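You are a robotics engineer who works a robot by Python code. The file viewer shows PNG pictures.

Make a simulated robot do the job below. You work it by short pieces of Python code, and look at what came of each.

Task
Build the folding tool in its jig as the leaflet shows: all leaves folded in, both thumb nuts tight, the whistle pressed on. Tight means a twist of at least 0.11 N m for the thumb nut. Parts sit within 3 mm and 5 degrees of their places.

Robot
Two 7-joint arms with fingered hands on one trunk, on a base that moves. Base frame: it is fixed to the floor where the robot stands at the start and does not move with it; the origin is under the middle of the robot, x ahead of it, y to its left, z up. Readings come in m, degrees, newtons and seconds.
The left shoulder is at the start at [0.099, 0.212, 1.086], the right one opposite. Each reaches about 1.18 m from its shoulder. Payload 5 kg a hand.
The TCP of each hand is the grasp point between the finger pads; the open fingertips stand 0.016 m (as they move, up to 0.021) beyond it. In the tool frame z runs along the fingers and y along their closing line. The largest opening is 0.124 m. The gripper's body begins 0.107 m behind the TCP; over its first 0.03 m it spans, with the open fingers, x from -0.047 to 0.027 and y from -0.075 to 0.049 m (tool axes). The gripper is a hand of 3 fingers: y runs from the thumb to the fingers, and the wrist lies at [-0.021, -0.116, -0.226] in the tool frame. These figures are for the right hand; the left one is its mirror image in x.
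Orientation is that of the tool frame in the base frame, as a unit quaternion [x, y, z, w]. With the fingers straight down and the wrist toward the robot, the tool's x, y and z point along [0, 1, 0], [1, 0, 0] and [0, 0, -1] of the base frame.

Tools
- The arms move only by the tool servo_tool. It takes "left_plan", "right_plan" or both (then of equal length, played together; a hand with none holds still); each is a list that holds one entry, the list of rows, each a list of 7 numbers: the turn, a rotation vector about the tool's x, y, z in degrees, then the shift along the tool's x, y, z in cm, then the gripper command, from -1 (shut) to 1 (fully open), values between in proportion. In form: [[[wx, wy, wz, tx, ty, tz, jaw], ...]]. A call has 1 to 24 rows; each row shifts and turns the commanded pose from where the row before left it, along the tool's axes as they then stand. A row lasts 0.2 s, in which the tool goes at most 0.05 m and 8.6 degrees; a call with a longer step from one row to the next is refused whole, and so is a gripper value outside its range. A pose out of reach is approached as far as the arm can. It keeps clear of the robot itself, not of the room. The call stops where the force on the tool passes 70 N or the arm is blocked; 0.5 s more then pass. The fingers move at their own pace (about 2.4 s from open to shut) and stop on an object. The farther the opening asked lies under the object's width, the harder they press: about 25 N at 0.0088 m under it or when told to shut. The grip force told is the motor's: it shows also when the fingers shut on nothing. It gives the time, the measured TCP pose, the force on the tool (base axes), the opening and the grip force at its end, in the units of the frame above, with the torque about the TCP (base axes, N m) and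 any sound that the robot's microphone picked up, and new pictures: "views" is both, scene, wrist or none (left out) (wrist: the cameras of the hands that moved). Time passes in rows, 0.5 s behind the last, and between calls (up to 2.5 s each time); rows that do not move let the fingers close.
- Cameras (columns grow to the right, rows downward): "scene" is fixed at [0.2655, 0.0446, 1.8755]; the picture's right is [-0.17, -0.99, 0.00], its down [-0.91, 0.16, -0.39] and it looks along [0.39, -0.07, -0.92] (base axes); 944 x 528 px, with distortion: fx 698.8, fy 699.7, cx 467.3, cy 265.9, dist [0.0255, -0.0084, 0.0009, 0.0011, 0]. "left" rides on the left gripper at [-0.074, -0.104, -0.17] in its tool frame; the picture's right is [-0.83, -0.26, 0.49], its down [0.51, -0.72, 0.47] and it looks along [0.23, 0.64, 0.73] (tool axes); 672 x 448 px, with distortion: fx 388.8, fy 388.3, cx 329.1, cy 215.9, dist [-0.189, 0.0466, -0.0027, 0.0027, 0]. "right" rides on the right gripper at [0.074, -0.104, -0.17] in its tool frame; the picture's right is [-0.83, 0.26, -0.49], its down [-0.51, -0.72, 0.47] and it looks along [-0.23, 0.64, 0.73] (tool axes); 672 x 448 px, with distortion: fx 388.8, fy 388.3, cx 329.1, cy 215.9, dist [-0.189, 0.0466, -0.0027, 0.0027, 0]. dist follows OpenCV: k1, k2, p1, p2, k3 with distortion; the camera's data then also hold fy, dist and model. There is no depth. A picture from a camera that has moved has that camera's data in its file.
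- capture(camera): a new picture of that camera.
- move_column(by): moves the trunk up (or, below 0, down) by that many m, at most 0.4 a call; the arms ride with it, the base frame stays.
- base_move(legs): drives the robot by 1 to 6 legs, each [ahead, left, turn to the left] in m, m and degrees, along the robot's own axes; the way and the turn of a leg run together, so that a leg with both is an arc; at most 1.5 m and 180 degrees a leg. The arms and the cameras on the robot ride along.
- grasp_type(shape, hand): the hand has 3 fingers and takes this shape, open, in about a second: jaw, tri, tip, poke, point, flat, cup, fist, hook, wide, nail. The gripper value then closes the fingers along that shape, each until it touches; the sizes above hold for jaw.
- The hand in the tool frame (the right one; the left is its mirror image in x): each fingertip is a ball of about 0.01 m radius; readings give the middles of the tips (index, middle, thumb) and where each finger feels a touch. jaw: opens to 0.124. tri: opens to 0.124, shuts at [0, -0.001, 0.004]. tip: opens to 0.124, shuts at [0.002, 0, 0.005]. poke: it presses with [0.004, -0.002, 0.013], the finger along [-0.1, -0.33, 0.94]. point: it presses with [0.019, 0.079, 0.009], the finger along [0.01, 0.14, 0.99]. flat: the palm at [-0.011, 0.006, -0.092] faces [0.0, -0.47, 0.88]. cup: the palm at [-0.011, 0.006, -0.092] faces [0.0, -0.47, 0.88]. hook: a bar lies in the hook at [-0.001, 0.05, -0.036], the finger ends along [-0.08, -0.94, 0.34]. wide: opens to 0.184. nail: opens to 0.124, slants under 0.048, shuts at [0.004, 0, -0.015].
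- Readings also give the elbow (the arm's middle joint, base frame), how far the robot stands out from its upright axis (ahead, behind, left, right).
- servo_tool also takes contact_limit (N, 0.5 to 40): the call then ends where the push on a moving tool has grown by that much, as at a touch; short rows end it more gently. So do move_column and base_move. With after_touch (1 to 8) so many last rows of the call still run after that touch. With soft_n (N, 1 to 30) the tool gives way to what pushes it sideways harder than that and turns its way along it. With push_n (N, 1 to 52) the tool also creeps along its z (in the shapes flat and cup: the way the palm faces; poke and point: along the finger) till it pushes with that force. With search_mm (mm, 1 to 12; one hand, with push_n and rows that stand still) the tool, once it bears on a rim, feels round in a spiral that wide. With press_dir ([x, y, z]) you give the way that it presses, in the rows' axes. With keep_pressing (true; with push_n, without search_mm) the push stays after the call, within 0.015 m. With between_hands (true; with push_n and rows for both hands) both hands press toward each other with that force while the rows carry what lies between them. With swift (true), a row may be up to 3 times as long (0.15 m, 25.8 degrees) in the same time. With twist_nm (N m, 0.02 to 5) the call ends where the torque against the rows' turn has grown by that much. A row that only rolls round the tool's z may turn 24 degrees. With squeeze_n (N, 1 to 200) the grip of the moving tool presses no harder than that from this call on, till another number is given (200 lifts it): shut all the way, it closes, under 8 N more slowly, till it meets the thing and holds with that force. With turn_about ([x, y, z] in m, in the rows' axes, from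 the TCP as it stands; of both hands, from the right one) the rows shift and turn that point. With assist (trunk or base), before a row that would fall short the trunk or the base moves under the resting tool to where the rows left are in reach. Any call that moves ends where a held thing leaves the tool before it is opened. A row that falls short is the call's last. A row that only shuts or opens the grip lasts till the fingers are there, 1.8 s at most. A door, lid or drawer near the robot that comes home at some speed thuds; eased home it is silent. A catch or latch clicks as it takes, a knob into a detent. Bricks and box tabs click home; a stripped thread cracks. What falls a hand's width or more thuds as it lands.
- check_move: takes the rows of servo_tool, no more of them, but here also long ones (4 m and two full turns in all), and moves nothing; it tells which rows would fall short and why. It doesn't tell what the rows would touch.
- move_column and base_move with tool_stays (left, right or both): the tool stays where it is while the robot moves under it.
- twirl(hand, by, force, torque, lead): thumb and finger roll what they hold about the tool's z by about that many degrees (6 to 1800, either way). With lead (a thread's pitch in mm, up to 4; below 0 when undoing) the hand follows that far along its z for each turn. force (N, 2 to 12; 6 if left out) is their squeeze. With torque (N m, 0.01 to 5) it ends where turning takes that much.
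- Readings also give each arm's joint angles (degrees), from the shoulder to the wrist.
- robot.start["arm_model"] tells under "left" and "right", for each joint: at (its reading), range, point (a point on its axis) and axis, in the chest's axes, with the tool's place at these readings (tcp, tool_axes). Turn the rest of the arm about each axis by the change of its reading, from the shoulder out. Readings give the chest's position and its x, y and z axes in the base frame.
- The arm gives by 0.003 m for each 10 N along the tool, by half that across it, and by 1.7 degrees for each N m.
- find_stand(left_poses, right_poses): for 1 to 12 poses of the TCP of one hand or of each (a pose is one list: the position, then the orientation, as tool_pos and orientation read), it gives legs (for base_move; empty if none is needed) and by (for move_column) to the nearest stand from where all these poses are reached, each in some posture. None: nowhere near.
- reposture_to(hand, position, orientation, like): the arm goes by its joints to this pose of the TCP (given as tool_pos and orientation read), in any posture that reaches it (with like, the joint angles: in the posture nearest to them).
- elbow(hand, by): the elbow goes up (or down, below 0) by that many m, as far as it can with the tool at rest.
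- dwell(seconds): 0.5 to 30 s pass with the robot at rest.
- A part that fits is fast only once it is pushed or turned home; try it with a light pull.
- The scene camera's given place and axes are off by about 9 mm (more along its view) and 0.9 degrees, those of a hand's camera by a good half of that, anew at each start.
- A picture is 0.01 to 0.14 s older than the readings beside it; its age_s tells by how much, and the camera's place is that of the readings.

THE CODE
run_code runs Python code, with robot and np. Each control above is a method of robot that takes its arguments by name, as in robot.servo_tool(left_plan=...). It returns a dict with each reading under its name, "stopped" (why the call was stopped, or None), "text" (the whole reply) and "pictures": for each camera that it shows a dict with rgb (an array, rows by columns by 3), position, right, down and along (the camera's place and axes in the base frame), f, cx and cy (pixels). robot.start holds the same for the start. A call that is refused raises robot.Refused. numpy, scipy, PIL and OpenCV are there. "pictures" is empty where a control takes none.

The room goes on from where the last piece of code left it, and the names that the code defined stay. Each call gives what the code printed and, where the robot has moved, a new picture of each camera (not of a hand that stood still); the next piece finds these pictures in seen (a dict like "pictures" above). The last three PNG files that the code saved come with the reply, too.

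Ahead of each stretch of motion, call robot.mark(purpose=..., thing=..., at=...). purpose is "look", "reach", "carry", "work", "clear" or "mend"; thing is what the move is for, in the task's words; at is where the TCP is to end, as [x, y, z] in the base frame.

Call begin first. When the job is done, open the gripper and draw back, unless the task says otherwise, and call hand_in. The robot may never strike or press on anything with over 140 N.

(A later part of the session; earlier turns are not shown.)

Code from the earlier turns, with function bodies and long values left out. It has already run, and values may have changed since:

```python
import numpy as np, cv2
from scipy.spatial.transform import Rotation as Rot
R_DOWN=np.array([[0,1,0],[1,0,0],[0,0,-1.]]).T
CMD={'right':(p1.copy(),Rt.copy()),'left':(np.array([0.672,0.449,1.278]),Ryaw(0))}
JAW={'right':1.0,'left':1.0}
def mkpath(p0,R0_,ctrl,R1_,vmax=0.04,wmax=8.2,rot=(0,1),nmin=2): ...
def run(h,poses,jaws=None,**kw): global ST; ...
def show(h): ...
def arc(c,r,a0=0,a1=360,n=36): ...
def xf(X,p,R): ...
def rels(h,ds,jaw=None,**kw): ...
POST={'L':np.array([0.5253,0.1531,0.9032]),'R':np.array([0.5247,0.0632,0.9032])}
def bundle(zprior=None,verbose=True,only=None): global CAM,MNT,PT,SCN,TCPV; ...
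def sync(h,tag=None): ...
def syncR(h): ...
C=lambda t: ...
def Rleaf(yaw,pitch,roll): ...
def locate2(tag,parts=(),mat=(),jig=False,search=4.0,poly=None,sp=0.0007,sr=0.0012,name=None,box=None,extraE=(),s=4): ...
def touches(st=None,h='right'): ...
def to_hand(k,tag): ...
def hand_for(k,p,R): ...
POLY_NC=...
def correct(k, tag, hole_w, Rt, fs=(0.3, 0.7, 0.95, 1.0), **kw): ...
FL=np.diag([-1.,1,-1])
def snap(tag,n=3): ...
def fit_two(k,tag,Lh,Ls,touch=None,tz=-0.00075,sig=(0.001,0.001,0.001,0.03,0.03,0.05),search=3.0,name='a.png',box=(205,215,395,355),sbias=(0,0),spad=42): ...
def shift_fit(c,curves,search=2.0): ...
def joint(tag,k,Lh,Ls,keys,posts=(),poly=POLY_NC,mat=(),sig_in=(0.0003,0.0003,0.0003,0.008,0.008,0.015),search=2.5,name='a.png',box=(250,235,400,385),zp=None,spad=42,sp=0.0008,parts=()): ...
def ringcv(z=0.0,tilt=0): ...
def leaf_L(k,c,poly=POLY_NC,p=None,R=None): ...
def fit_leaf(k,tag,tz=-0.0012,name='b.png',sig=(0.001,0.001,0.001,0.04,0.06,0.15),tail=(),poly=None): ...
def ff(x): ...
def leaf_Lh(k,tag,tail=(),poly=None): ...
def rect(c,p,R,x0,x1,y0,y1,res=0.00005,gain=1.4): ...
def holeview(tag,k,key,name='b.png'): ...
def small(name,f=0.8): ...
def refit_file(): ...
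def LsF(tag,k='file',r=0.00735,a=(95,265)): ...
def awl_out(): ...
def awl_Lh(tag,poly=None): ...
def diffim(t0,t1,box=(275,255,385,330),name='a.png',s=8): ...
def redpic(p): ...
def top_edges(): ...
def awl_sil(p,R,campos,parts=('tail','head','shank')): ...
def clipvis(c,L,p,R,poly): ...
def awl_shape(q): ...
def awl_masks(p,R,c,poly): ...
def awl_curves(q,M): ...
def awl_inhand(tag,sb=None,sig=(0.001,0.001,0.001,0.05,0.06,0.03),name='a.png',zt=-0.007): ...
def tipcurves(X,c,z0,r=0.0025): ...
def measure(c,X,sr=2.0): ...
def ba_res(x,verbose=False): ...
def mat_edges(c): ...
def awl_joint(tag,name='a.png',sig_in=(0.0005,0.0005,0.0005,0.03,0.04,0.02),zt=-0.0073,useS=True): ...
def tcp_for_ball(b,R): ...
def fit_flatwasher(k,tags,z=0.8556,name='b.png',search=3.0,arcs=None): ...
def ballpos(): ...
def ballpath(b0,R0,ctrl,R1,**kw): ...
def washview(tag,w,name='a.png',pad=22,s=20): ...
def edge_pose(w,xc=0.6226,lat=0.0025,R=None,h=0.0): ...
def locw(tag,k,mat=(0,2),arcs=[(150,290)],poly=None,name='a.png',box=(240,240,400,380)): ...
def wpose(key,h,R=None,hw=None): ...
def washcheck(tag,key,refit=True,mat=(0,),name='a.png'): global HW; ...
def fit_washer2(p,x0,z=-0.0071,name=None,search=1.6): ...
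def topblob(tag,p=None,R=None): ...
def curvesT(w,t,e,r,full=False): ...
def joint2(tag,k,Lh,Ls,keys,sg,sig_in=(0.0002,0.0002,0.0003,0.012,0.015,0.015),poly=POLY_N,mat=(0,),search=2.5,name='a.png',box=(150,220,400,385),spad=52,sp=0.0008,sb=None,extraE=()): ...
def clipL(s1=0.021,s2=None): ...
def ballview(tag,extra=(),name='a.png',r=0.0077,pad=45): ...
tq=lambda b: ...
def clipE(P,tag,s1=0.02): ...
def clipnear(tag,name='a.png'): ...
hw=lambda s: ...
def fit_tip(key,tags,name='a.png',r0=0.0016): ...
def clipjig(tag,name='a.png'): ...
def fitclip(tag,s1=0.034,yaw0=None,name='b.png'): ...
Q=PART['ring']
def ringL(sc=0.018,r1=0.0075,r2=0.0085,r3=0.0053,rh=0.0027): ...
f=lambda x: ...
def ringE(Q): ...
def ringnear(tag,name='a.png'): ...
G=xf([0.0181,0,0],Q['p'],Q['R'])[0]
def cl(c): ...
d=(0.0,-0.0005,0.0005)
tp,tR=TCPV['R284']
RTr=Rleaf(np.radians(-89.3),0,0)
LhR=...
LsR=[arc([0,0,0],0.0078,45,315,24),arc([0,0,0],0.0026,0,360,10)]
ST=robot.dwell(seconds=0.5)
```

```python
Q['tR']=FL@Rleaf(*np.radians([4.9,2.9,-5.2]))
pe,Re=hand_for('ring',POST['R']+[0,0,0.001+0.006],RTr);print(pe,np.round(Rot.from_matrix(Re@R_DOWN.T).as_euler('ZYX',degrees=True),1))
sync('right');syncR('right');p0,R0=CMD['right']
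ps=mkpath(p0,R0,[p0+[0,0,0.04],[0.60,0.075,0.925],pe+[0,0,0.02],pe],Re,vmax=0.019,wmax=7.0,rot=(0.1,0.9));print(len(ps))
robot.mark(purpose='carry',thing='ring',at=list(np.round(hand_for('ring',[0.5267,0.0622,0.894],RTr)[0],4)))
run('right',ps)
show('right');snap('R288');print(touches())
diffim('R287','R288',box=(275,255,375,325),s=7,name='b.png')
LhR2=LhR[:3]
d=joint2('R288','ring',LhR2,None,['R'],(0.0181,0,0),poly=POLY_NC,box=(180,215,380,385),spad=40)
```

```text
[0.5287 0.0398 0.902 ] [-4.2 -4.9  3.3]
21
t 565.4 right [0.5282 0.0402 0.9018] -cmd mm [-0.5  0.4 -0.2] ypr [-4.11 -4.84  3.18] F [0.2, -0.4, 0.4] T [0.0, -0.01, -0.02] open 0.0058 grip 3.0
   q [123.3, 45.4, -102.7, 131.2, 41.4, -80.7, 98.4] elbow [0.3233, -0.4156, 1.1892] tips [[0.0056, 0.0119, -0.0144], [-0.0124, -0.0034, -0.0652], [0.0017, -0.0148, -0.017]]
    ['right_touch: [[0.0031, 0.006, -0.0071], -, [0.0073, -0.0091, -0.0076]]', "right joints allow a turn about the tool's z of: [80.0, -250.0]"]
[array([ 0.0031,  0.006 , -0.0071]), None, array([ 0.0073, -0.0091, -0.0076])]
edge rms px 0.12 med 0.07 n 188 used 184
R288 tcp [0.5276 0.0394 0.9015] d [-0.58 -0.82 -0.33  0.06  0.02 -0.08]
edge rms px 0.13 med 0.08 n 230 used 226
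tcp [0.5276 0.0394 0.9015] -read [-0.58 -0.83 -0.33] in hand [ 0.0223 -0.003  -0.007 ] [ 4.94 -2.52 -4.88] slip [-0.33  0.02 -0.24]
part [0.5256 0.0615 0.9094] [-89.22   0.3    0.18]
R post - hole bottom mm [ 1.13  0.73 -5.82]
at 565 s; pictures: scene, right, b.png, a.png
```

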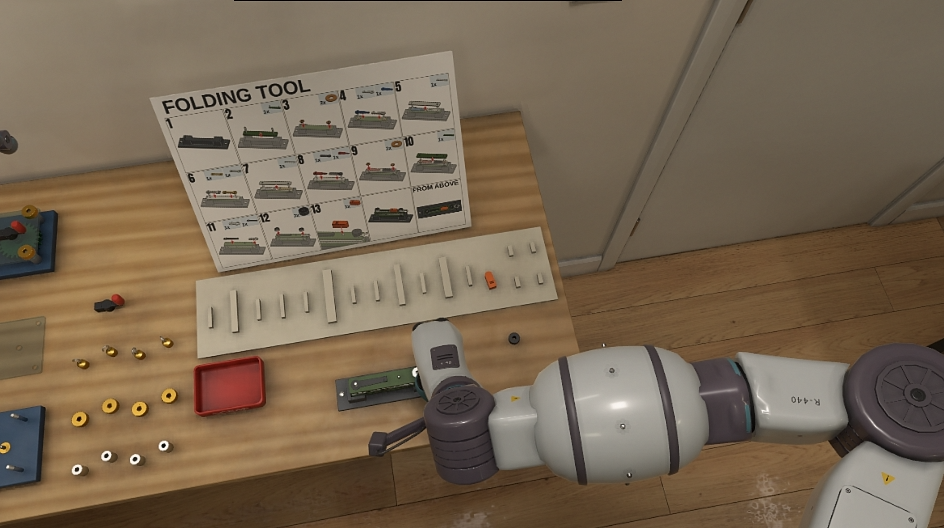

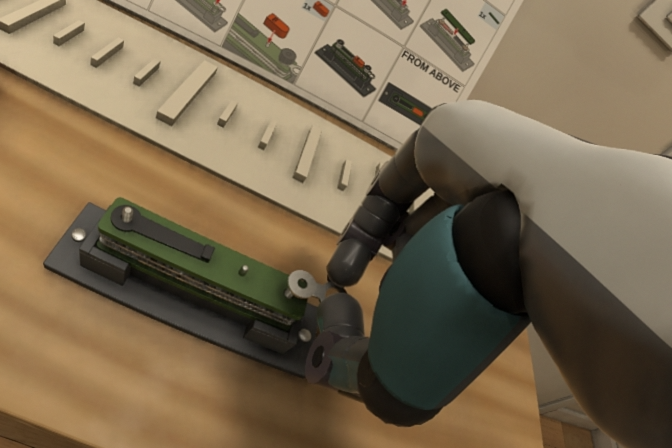

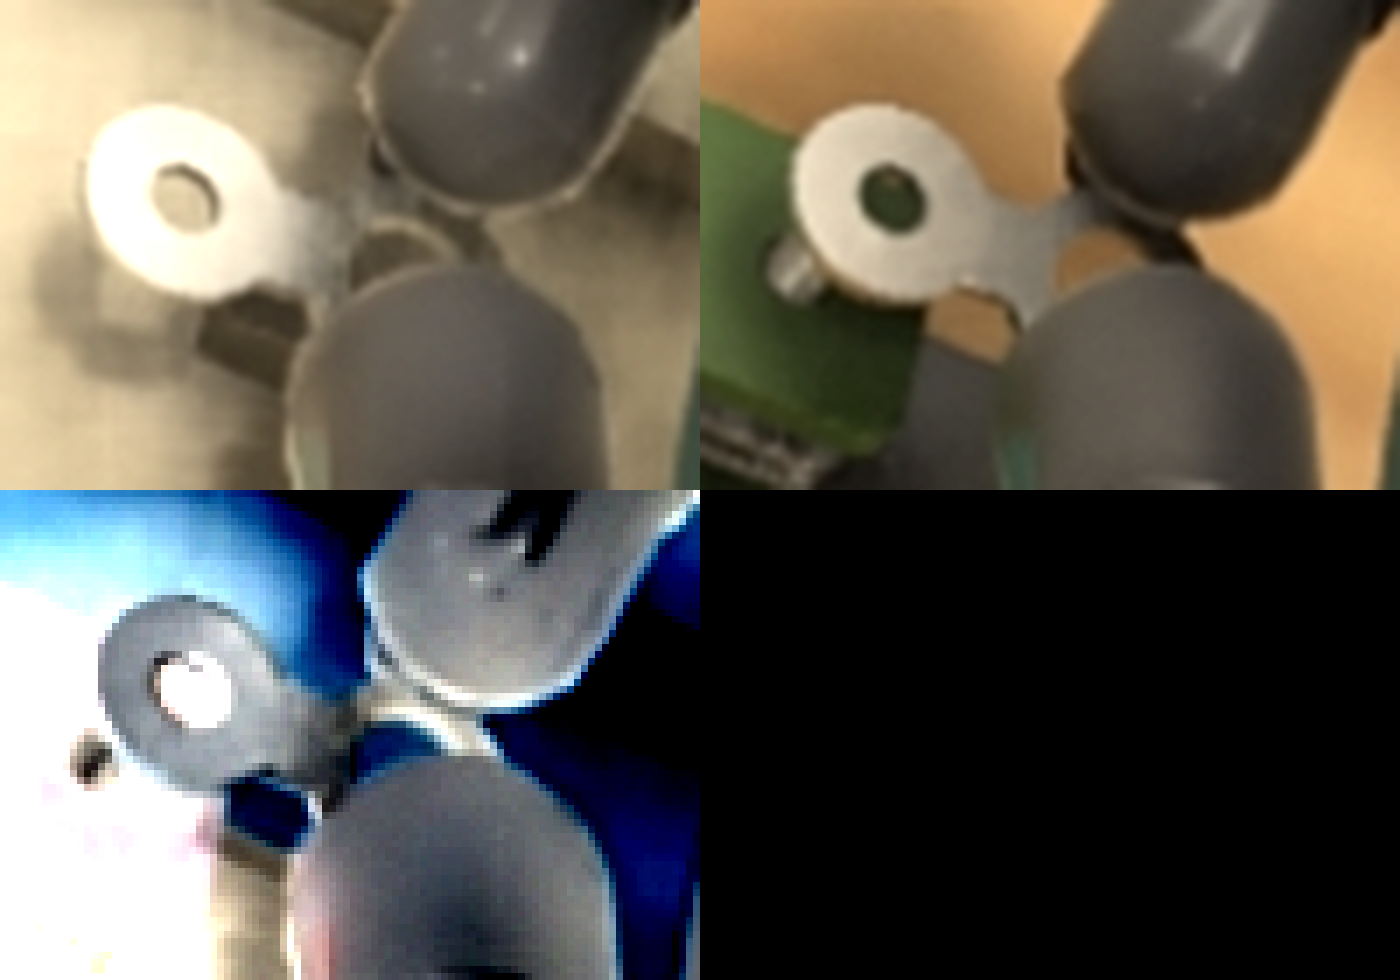

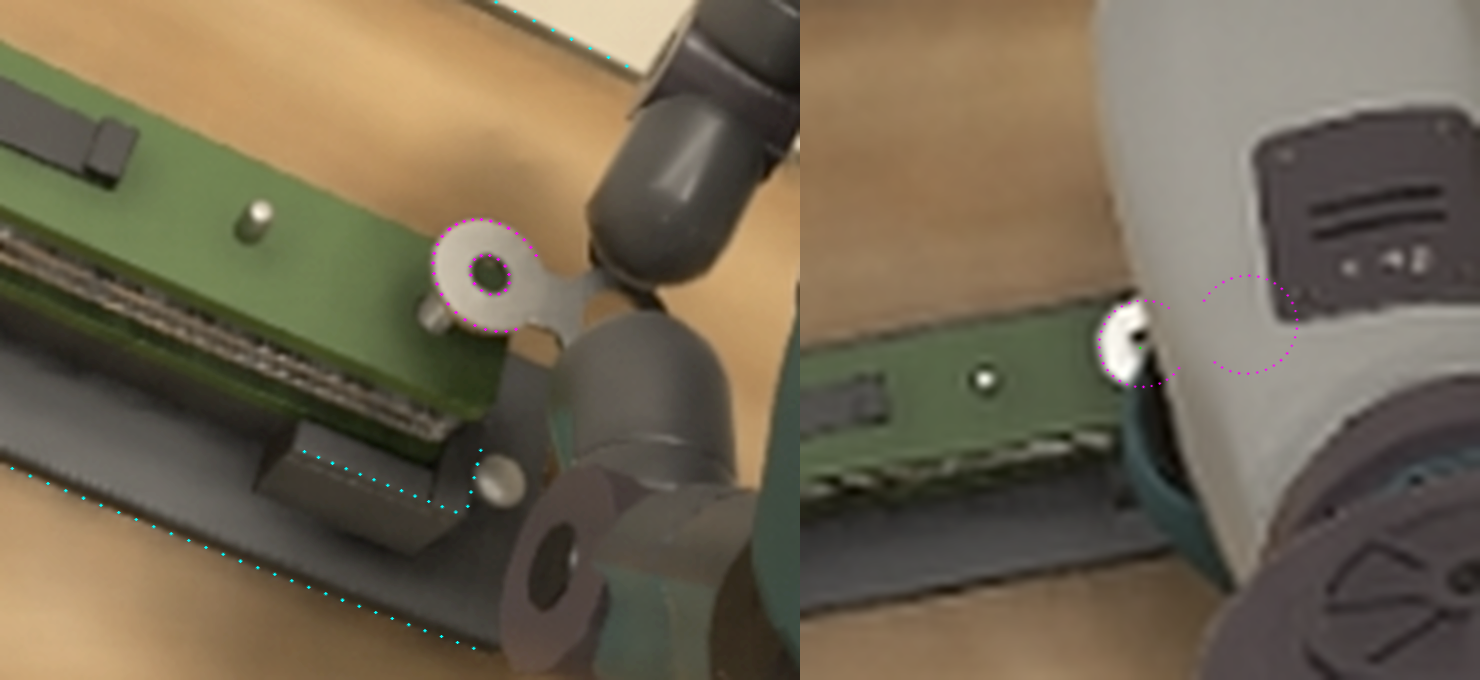

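```python
LsR2=[arc([0,0,0],0.0079,115,235,16)]
d=joint2('R288','ring',LhR2,LsR2,['R'],(0.0181,0,0),poly=POLY_NC,box=(230,235,380,345),spad=20,sig_in=(0.0004,0.0004,0.0005,0.02,0.03,0.03),name='b.png')
correct('ring','R288',POST['R']+[0,0,0.001+0.002],RTr,fs=(0.4,0.8,1.0))
snap('R289');show('right')
d=joint2('R289','ring',LhR2,LsR2,['R'],(0.0181,0,0),poly=POLY_NC,box=(230,235,380,345),spad=20,sig_in=(0.0002,0.0002,0.0002,0.01,0.01,0.01))
holeview('R289','ring','R','c.png')
```

```text
edge rms px 0.12 med 0.07 n 188 used 184
R288 tcp [0.5276 0.0394 0.9015] d [-0.58 -0.82 -0.33  0.06  0.02 -0.08]
edge rms px 0.13 med 0.07 n 246 used 241
tcp [0.5276 0.0393 0.9015] -read [-0.58 -0.9  -0.29] in hand [ 0.0222 -0.0028 -0.0067] [ 4.71 -3.09 -4.51] slip [-0.14  0.12  0.13]
part [0.5258 0.0613 0.9092] [-89.48  -0.22   0.52]
R post - hole bottom mm [ 0.92  0.94 -5.57]
t 566.3 right [0.5293 0.0426 0.8986] -cmd mm [0.7 2.3 0.8] ypr [-4.18 -4.26  3.24] F [0.0, -0.6, -0.8] T [-0.02, 0.0, -0.02] open 0.0058 grip 2.9
   q [123.0, 45.2, -102.6, 130.5, 41.8, -80.3, 98.1] elbow [0.3293, -0.4169, 1.1879] tips [[0.0056, 0.0119, -0.0144], [-0.0116, -0.0043, -0.0651], [0.0017, -0.0148, -0.017]]
    ['right_touch: [[0.0033, 0.0056, -0.0074], -, [0.007, -0.0087, -0.0076]]', "right joints allow a turn about the tool's z of: [80.0, -250.0]"]
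edge rms px 0.10 med 0.07 n 185 used 179
R289 tcp [0.5297 0.0402 0.8983] d [ 0.44 -2.43 -0.34  0.   -0.   -0.02]
edge rms px 0.11 med 0.07 n 243 used 237
tcp [0.5297 0.0401 0.8983] -read [ 0.45 -2.47 -0.33] in hand [ 0.0222 -0.0028 -0.0066] [ 4.66 -3.11 -4.62] slip [-0.02  0.02  0.02]
part [0.528  0.0621 0.9059] [-89.54  -0.21  -0.13]
R post - hole bottom mm [-1.3   0.14 -2.32]
at 566 s; pictures: scene, right, b.png, a.png, c.png
```

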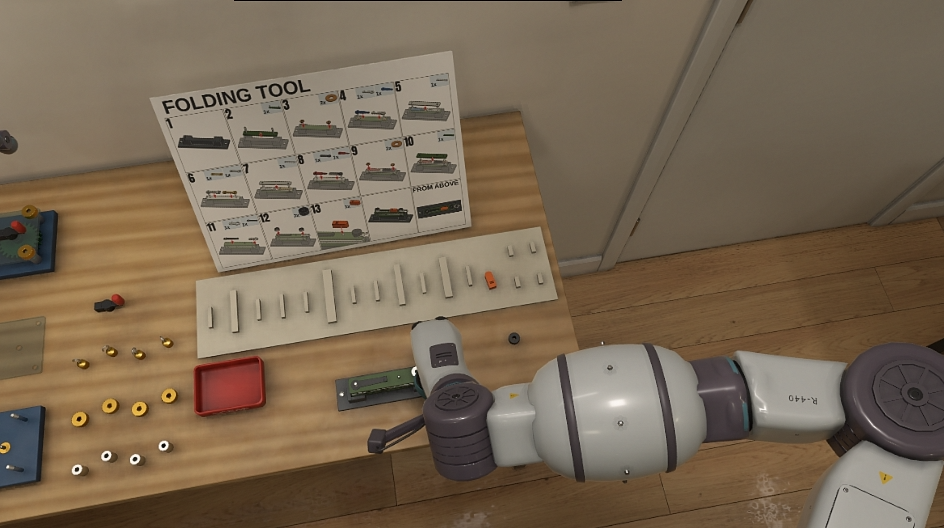

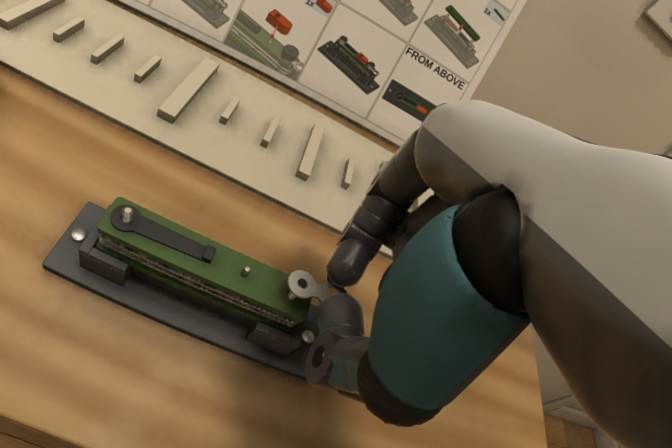

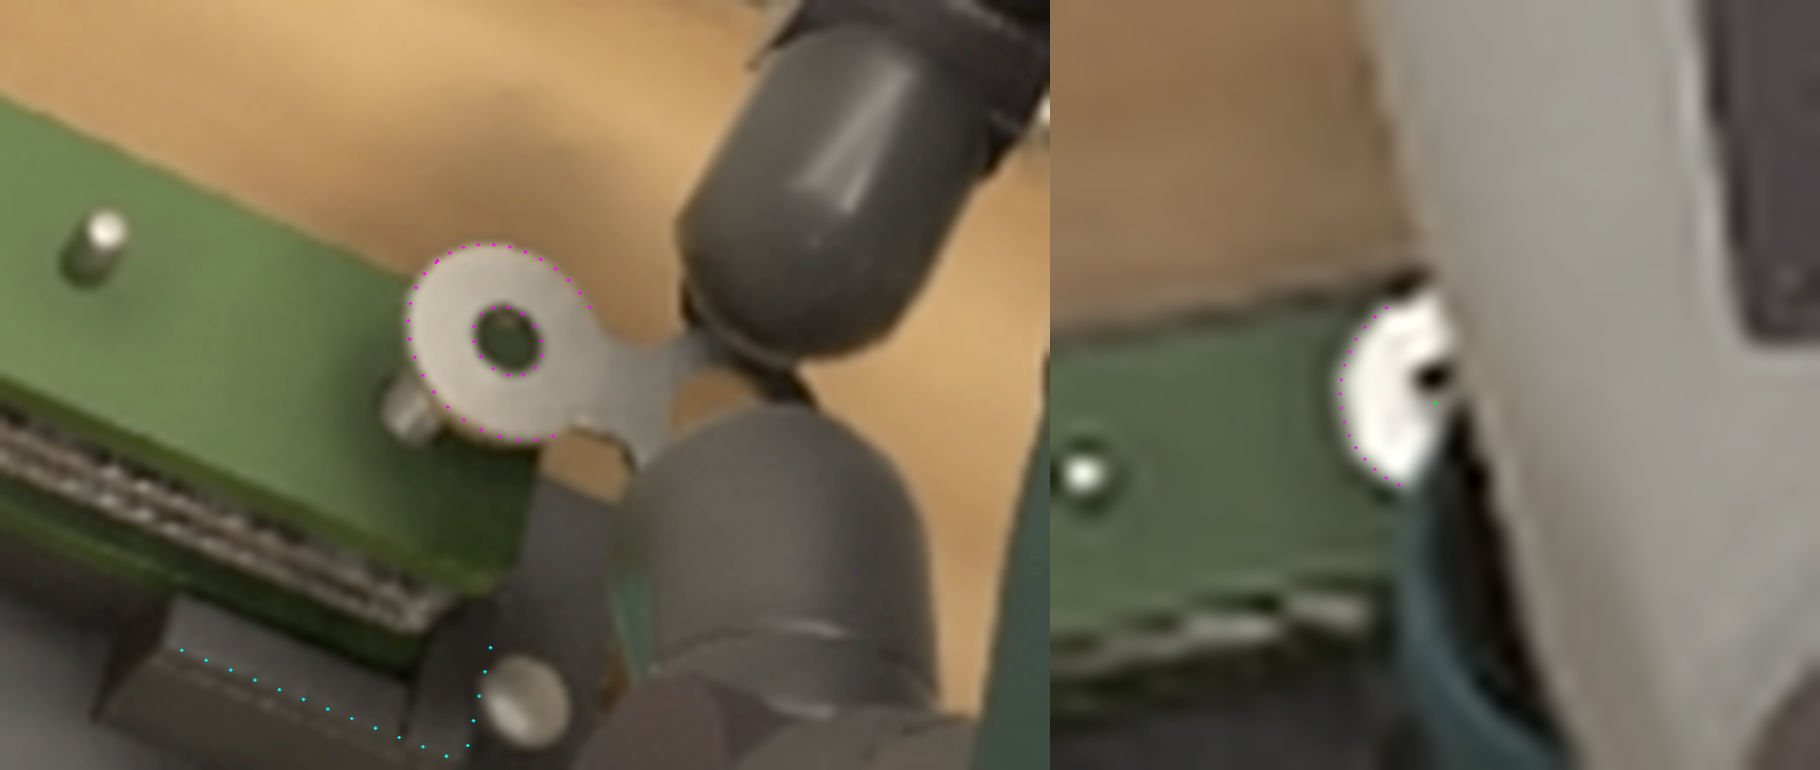

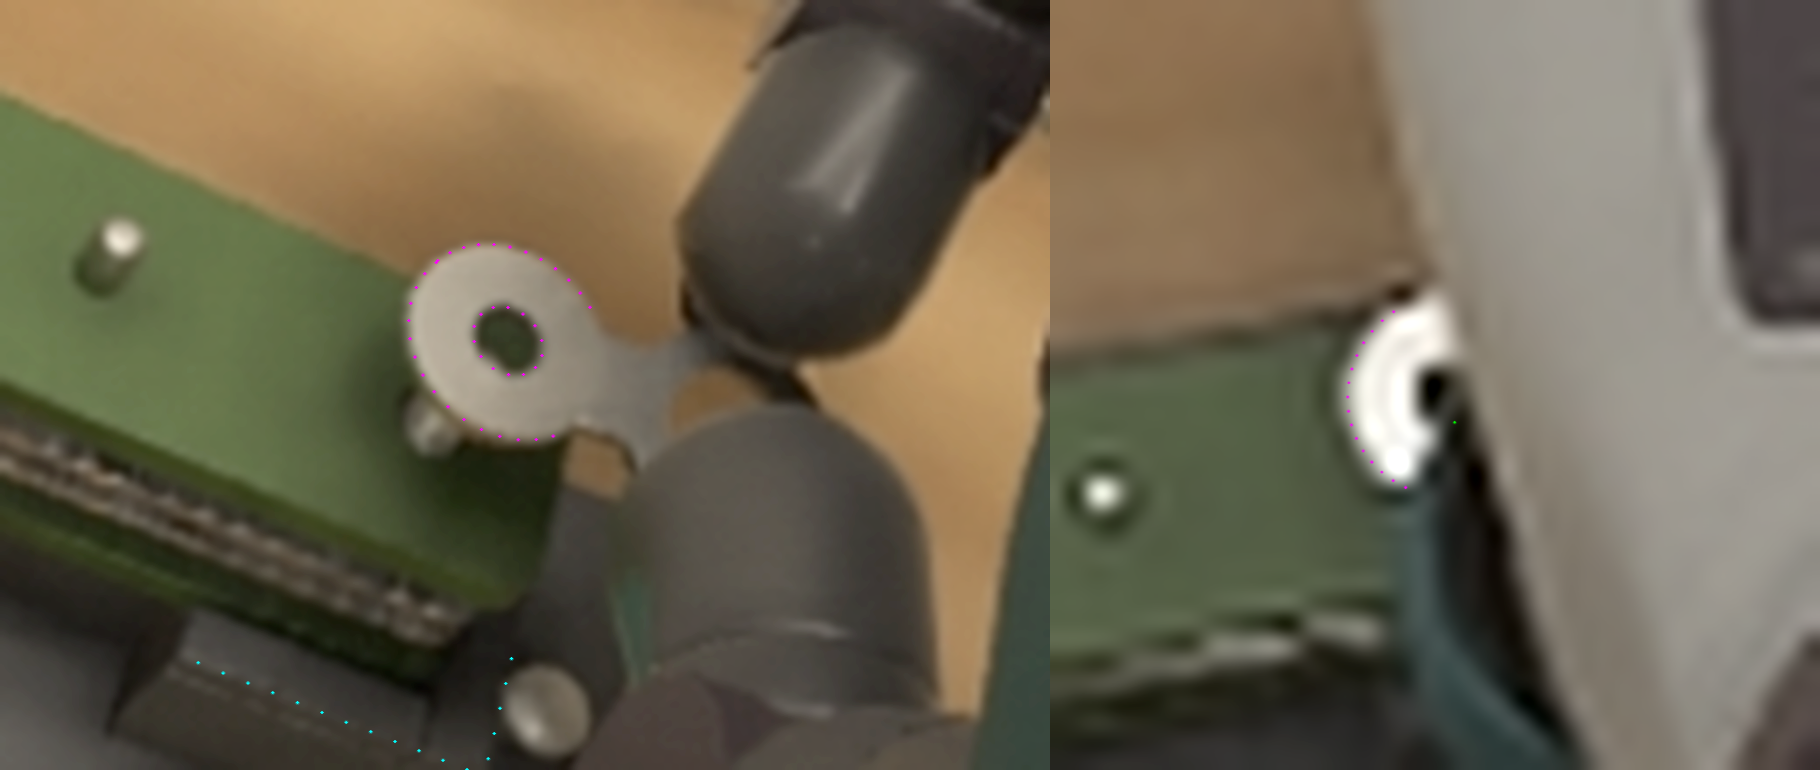

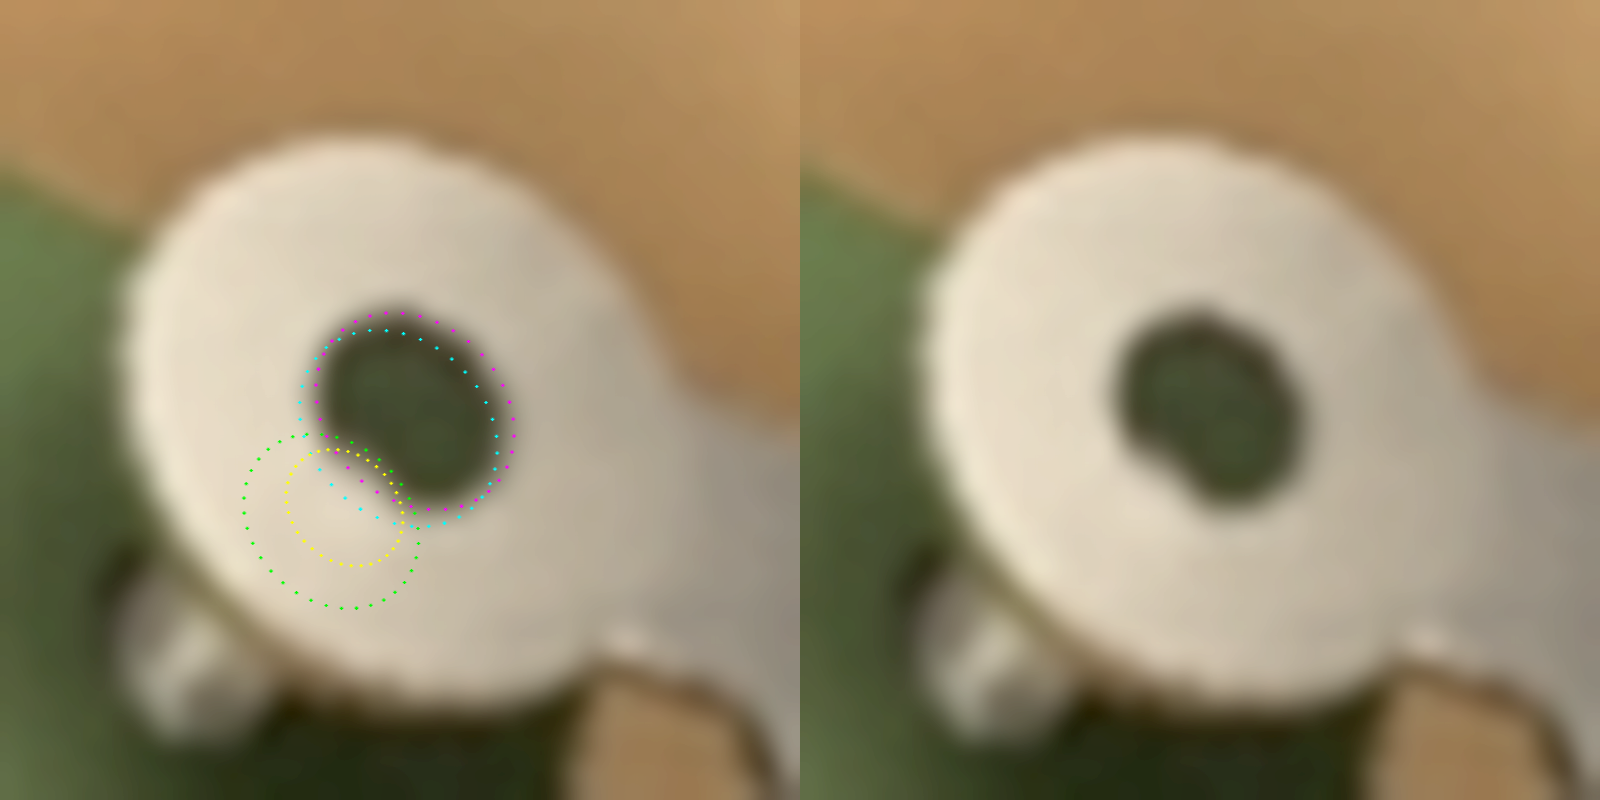

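```python
sync('right');syncR('right')
rels('right',[(-0.0007,0.0001,-0.0004),(-0.0011,0.0001,-0.0011)])
snap('R290')
d=joint2('R290','ring',LhR2,LsR2,['R'],(0.0181,0,0),poly=POLY_NC,box=(230,235,380,345),spad=20,sig_in=(0.0001,0.0001,0.0001,0.005,0.005,0.005),name=None)
holeview('R290','ring','R','c.png')
```

```text
edge rms px 0.11 med 0.07 n 186 used 175
R290 tcp [0.5283 0.0403 0.8969] d [-0.96 -1.   -0.29  0.02 -0.02 -0.01]
edge rms px 0.12 med 0.08 n 244 used 234
tcp [0.5283 0.0402 0.897 ] -read [-0.96 -1.08 -0.25] in hand [ 0.0222 -0.0028 -0.0066] [ 4.69 -3.17 -4.59] slip [ 0.   -0.02  0.02]
part [0.5266 0.0622 0.9046] [-89.49  -0.24  -0.08]
R post - hole bottom mm [ 0.14  0.05 -0.98]
at 567 s; pictures: scene, c.png
```

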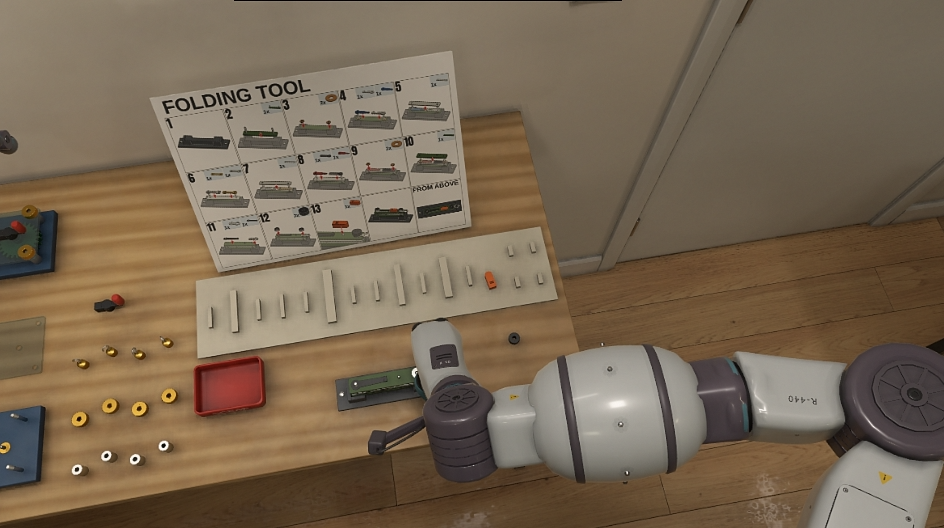

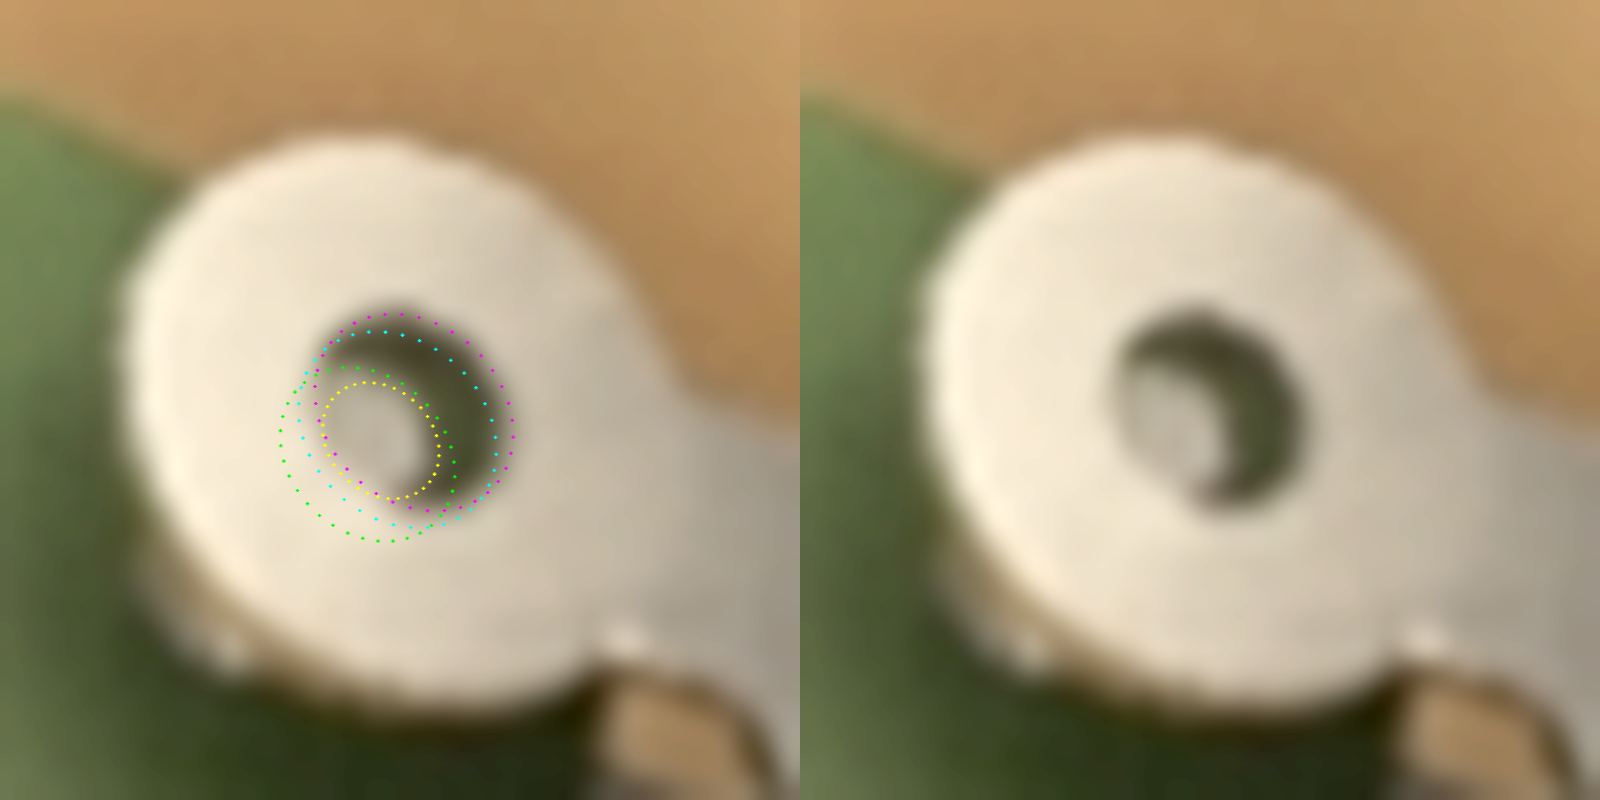

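```python
o=(0.00015,0.0004)
rels('right',[(*o,-0.0005),(*o,-0.0012),(*o,-0.002),(*o,-0.003),(*o,-0.0043),(*o,-0.0056),(*o,-0.0068)],contact_limit=1.5)
snap('R291');show('right')
LhR3=[arc([0,0,0],0.0076,80,150,10),arc([0,0,-0.0003],0.0076,150,310,16)]
d=joint2('R291','ring',LhR3,LsR2,['R'],(0.0181,0,0),poly=POLY_NC,box=(230,235,380,345),spad=20,sig_in=(0.0002,0.0002,0.0002,0.02,0.03,0.01))
holeview('R291','ring','R','c.png')
```

```text
t 568.7 right [0.5277 0.04   0.8918] -cmd mm [-0.7 -3.1  1.1] ypr [-4.18 -4.26  3.24] F [1.0, 0.3, 0.6] T [0.02, -0.01, -0.02] open 0.0059 grip 3.3
   q [122.3, 45.1, -102.8, 130.6, 40.8, -80.3, 98.5] elbow [0.3253, -0.4165, 1.1838] tips [[0.0056, 0.0119, -0.0144], [-0.0116, -0.0043, -0.0651], [0.0017, -0.0148, -0.017]]
    ['right_touch: [[0.0032, 0.0047, -0.0068], -, [0.0066, -0.0087, -0.0074]]', "right joints allow a turn about the tool's z of: [80.0, -250.0]"]
edge rms px 0.11 med 0.07 n 184 used 178
R291 tcp [0.5279 0.0408 0.8911] d [ 0.18  0.76 -0.68  0.02  0.01 -0.02]
edge rms px 0.11 med 0.08 n 226 used 220
tcp [0.5279 0.0407 0.8911] -read [ 0.19  0.71 -0.66] in hand [ 0.0221 -0.0027 -0.0066] [ 4.55 -3.21 -4.69] slip [-0.06  0.02  0.02]
part [0.5262 0.0626 0.8987] [-89.65  -0.28  -0.2 ]
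R post - hole bottom mm [ 0.52 -0.37  4.87]
at 569 s; pictures: scene, right, a.png, c.png
```

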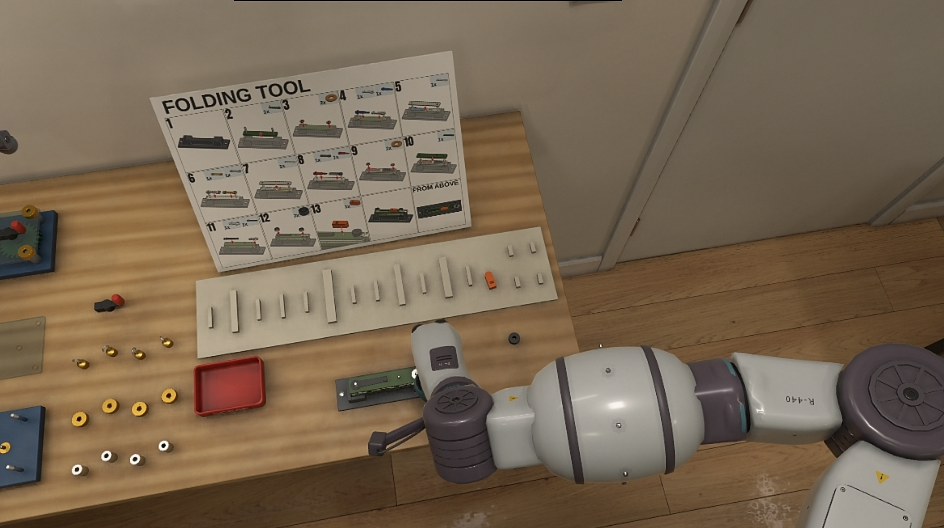

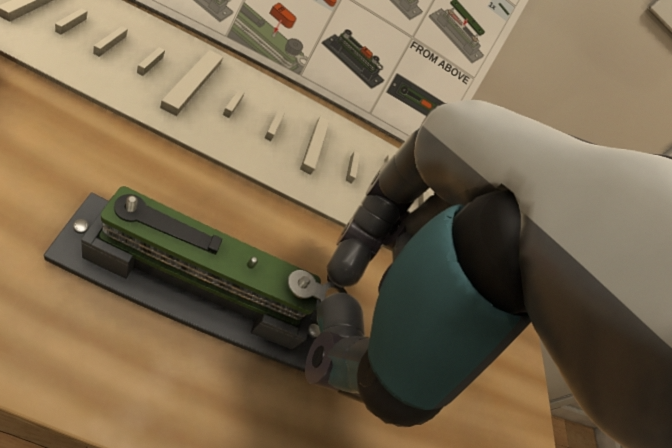

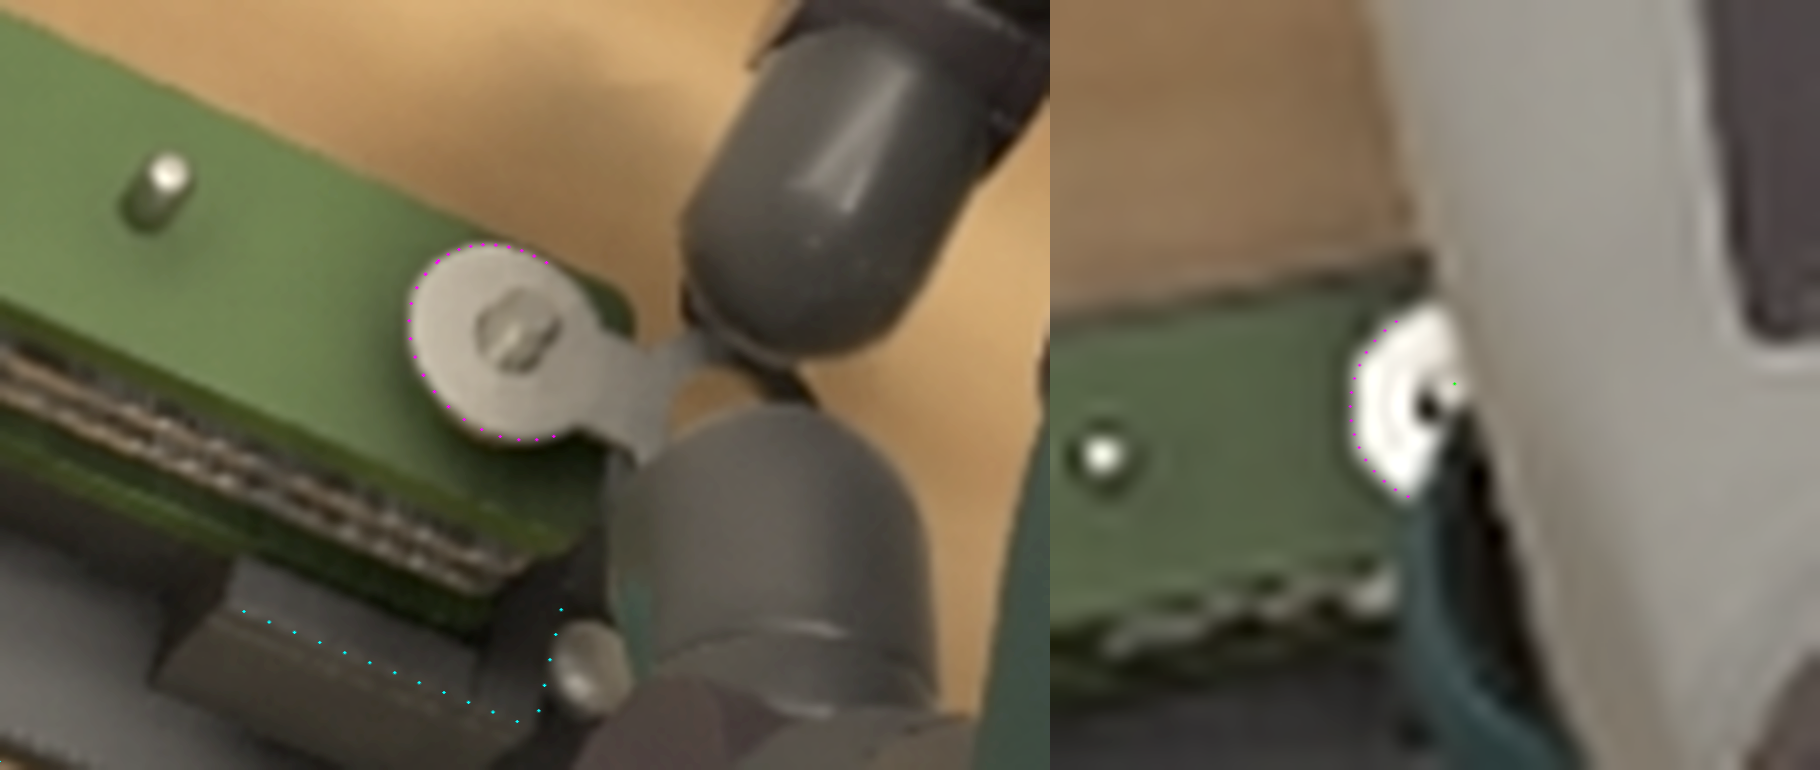

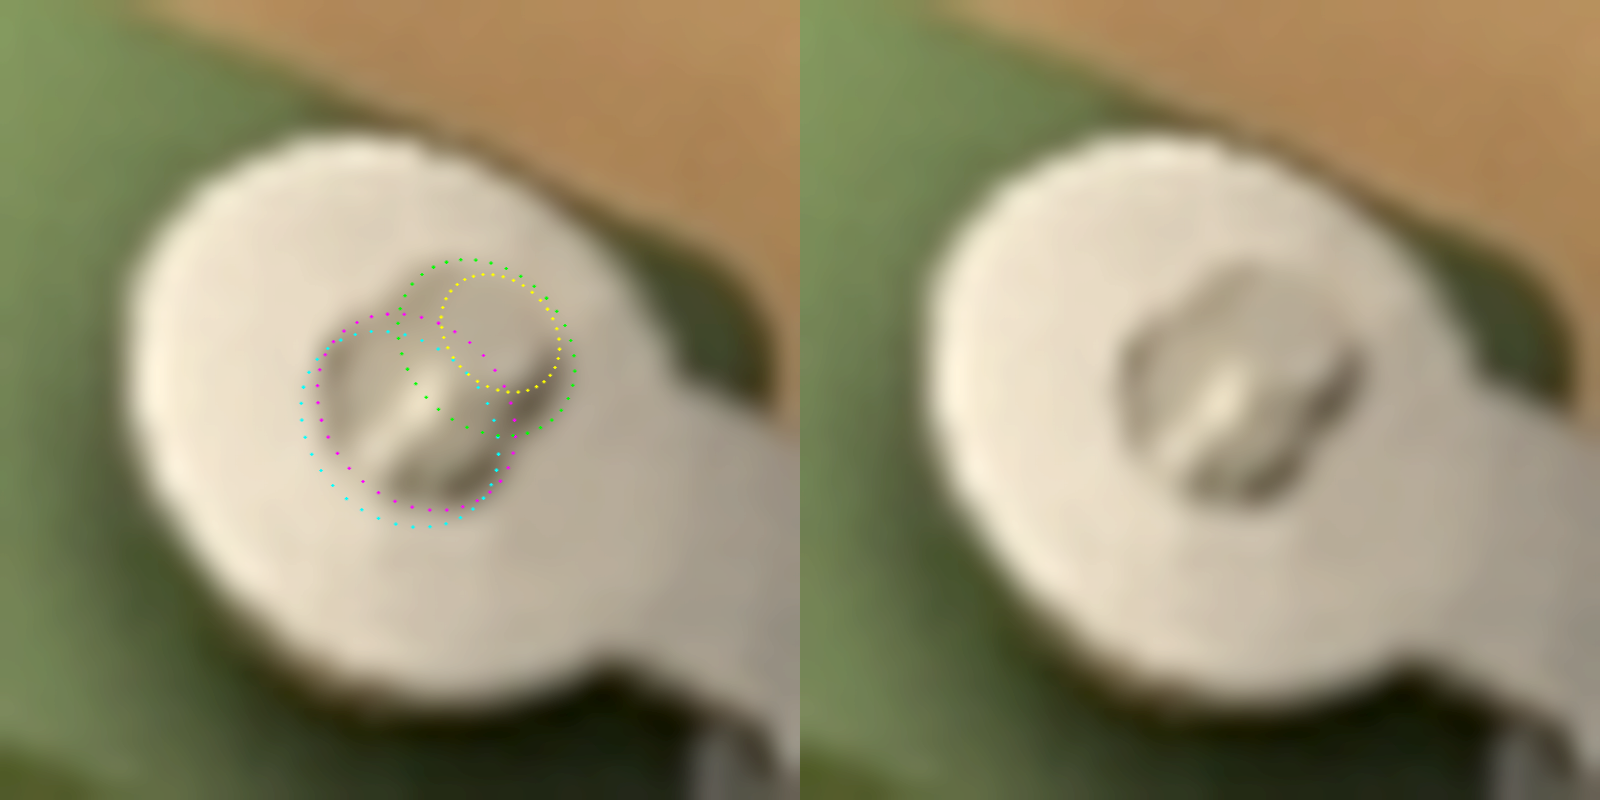

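```python
o=(0.0004,-0.0002)
rels('right',[(*o,-0.0008),(*o,-0.0018),(*o,-0.0028)],contact_limit=1.5)
snap('R292');show('right')
d=joint2('R292','ring',LhR3,LsR2,['R'],(0.0181,0,0),poly=POLY_NC,box=(230,235,380,345),spad=20,sig_in=(0.0001,0.0001,0.0001,0.01,0.02,0.01),name=None)
holeview('R292','ring','R','c.png')
```

```text
t 569.6 right [0.5287 0.0405 0.8882] -cmd mm [-0.  -2.4  0.3] ypr [-4.18 -4.26  3.24] F [-0.2, 0.5, -0.3] T [0.0, 0.01, 0.0] open 0.0059 grip 2.7
   q [122.0, 45.2, -102.9, 130.4, 40.5, -80.1, 98.4] elbow [0.3287, -0.4168, 1.1803] tips [[0.0056, 0.0119, -0.0144], [-0.0116, -0.0043, -0.0651], [0.0017, -0.0148, -0.017]]
    ['right_touch: [[0.0026, 0.0058, -0.0069], -, [0.0067, -0.0087, -0.0069]]', "right joints allow a turn about the tool's z of: [80.0, -250.0]"]
edge rms px 0.10 med 0.06 n 183 used 174
R292 tcp [0.5288 0.0401 0.8881] d [ 0.11 -0.39 -0.11  0.03 -0.01 -0.02]
edge rms px 0.10 med 0.06 n 225 used 216
tcp [0.5288 0.0401 0.8881] -read [ 0.1  -0.42 -0.09] in hand [ 0.0221 -0.0027 -0.0066] [ 4.42 -3.1  -4.79] slip [-0.01  0.01 -0.01]
part [0.5272 0.0619 0.8958] [-89.78  -0.15  -0.29]
R post - hole bottom mm [-0.45  0.27  7.85]
at 570 s; pictures: scene, right, c.png
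```

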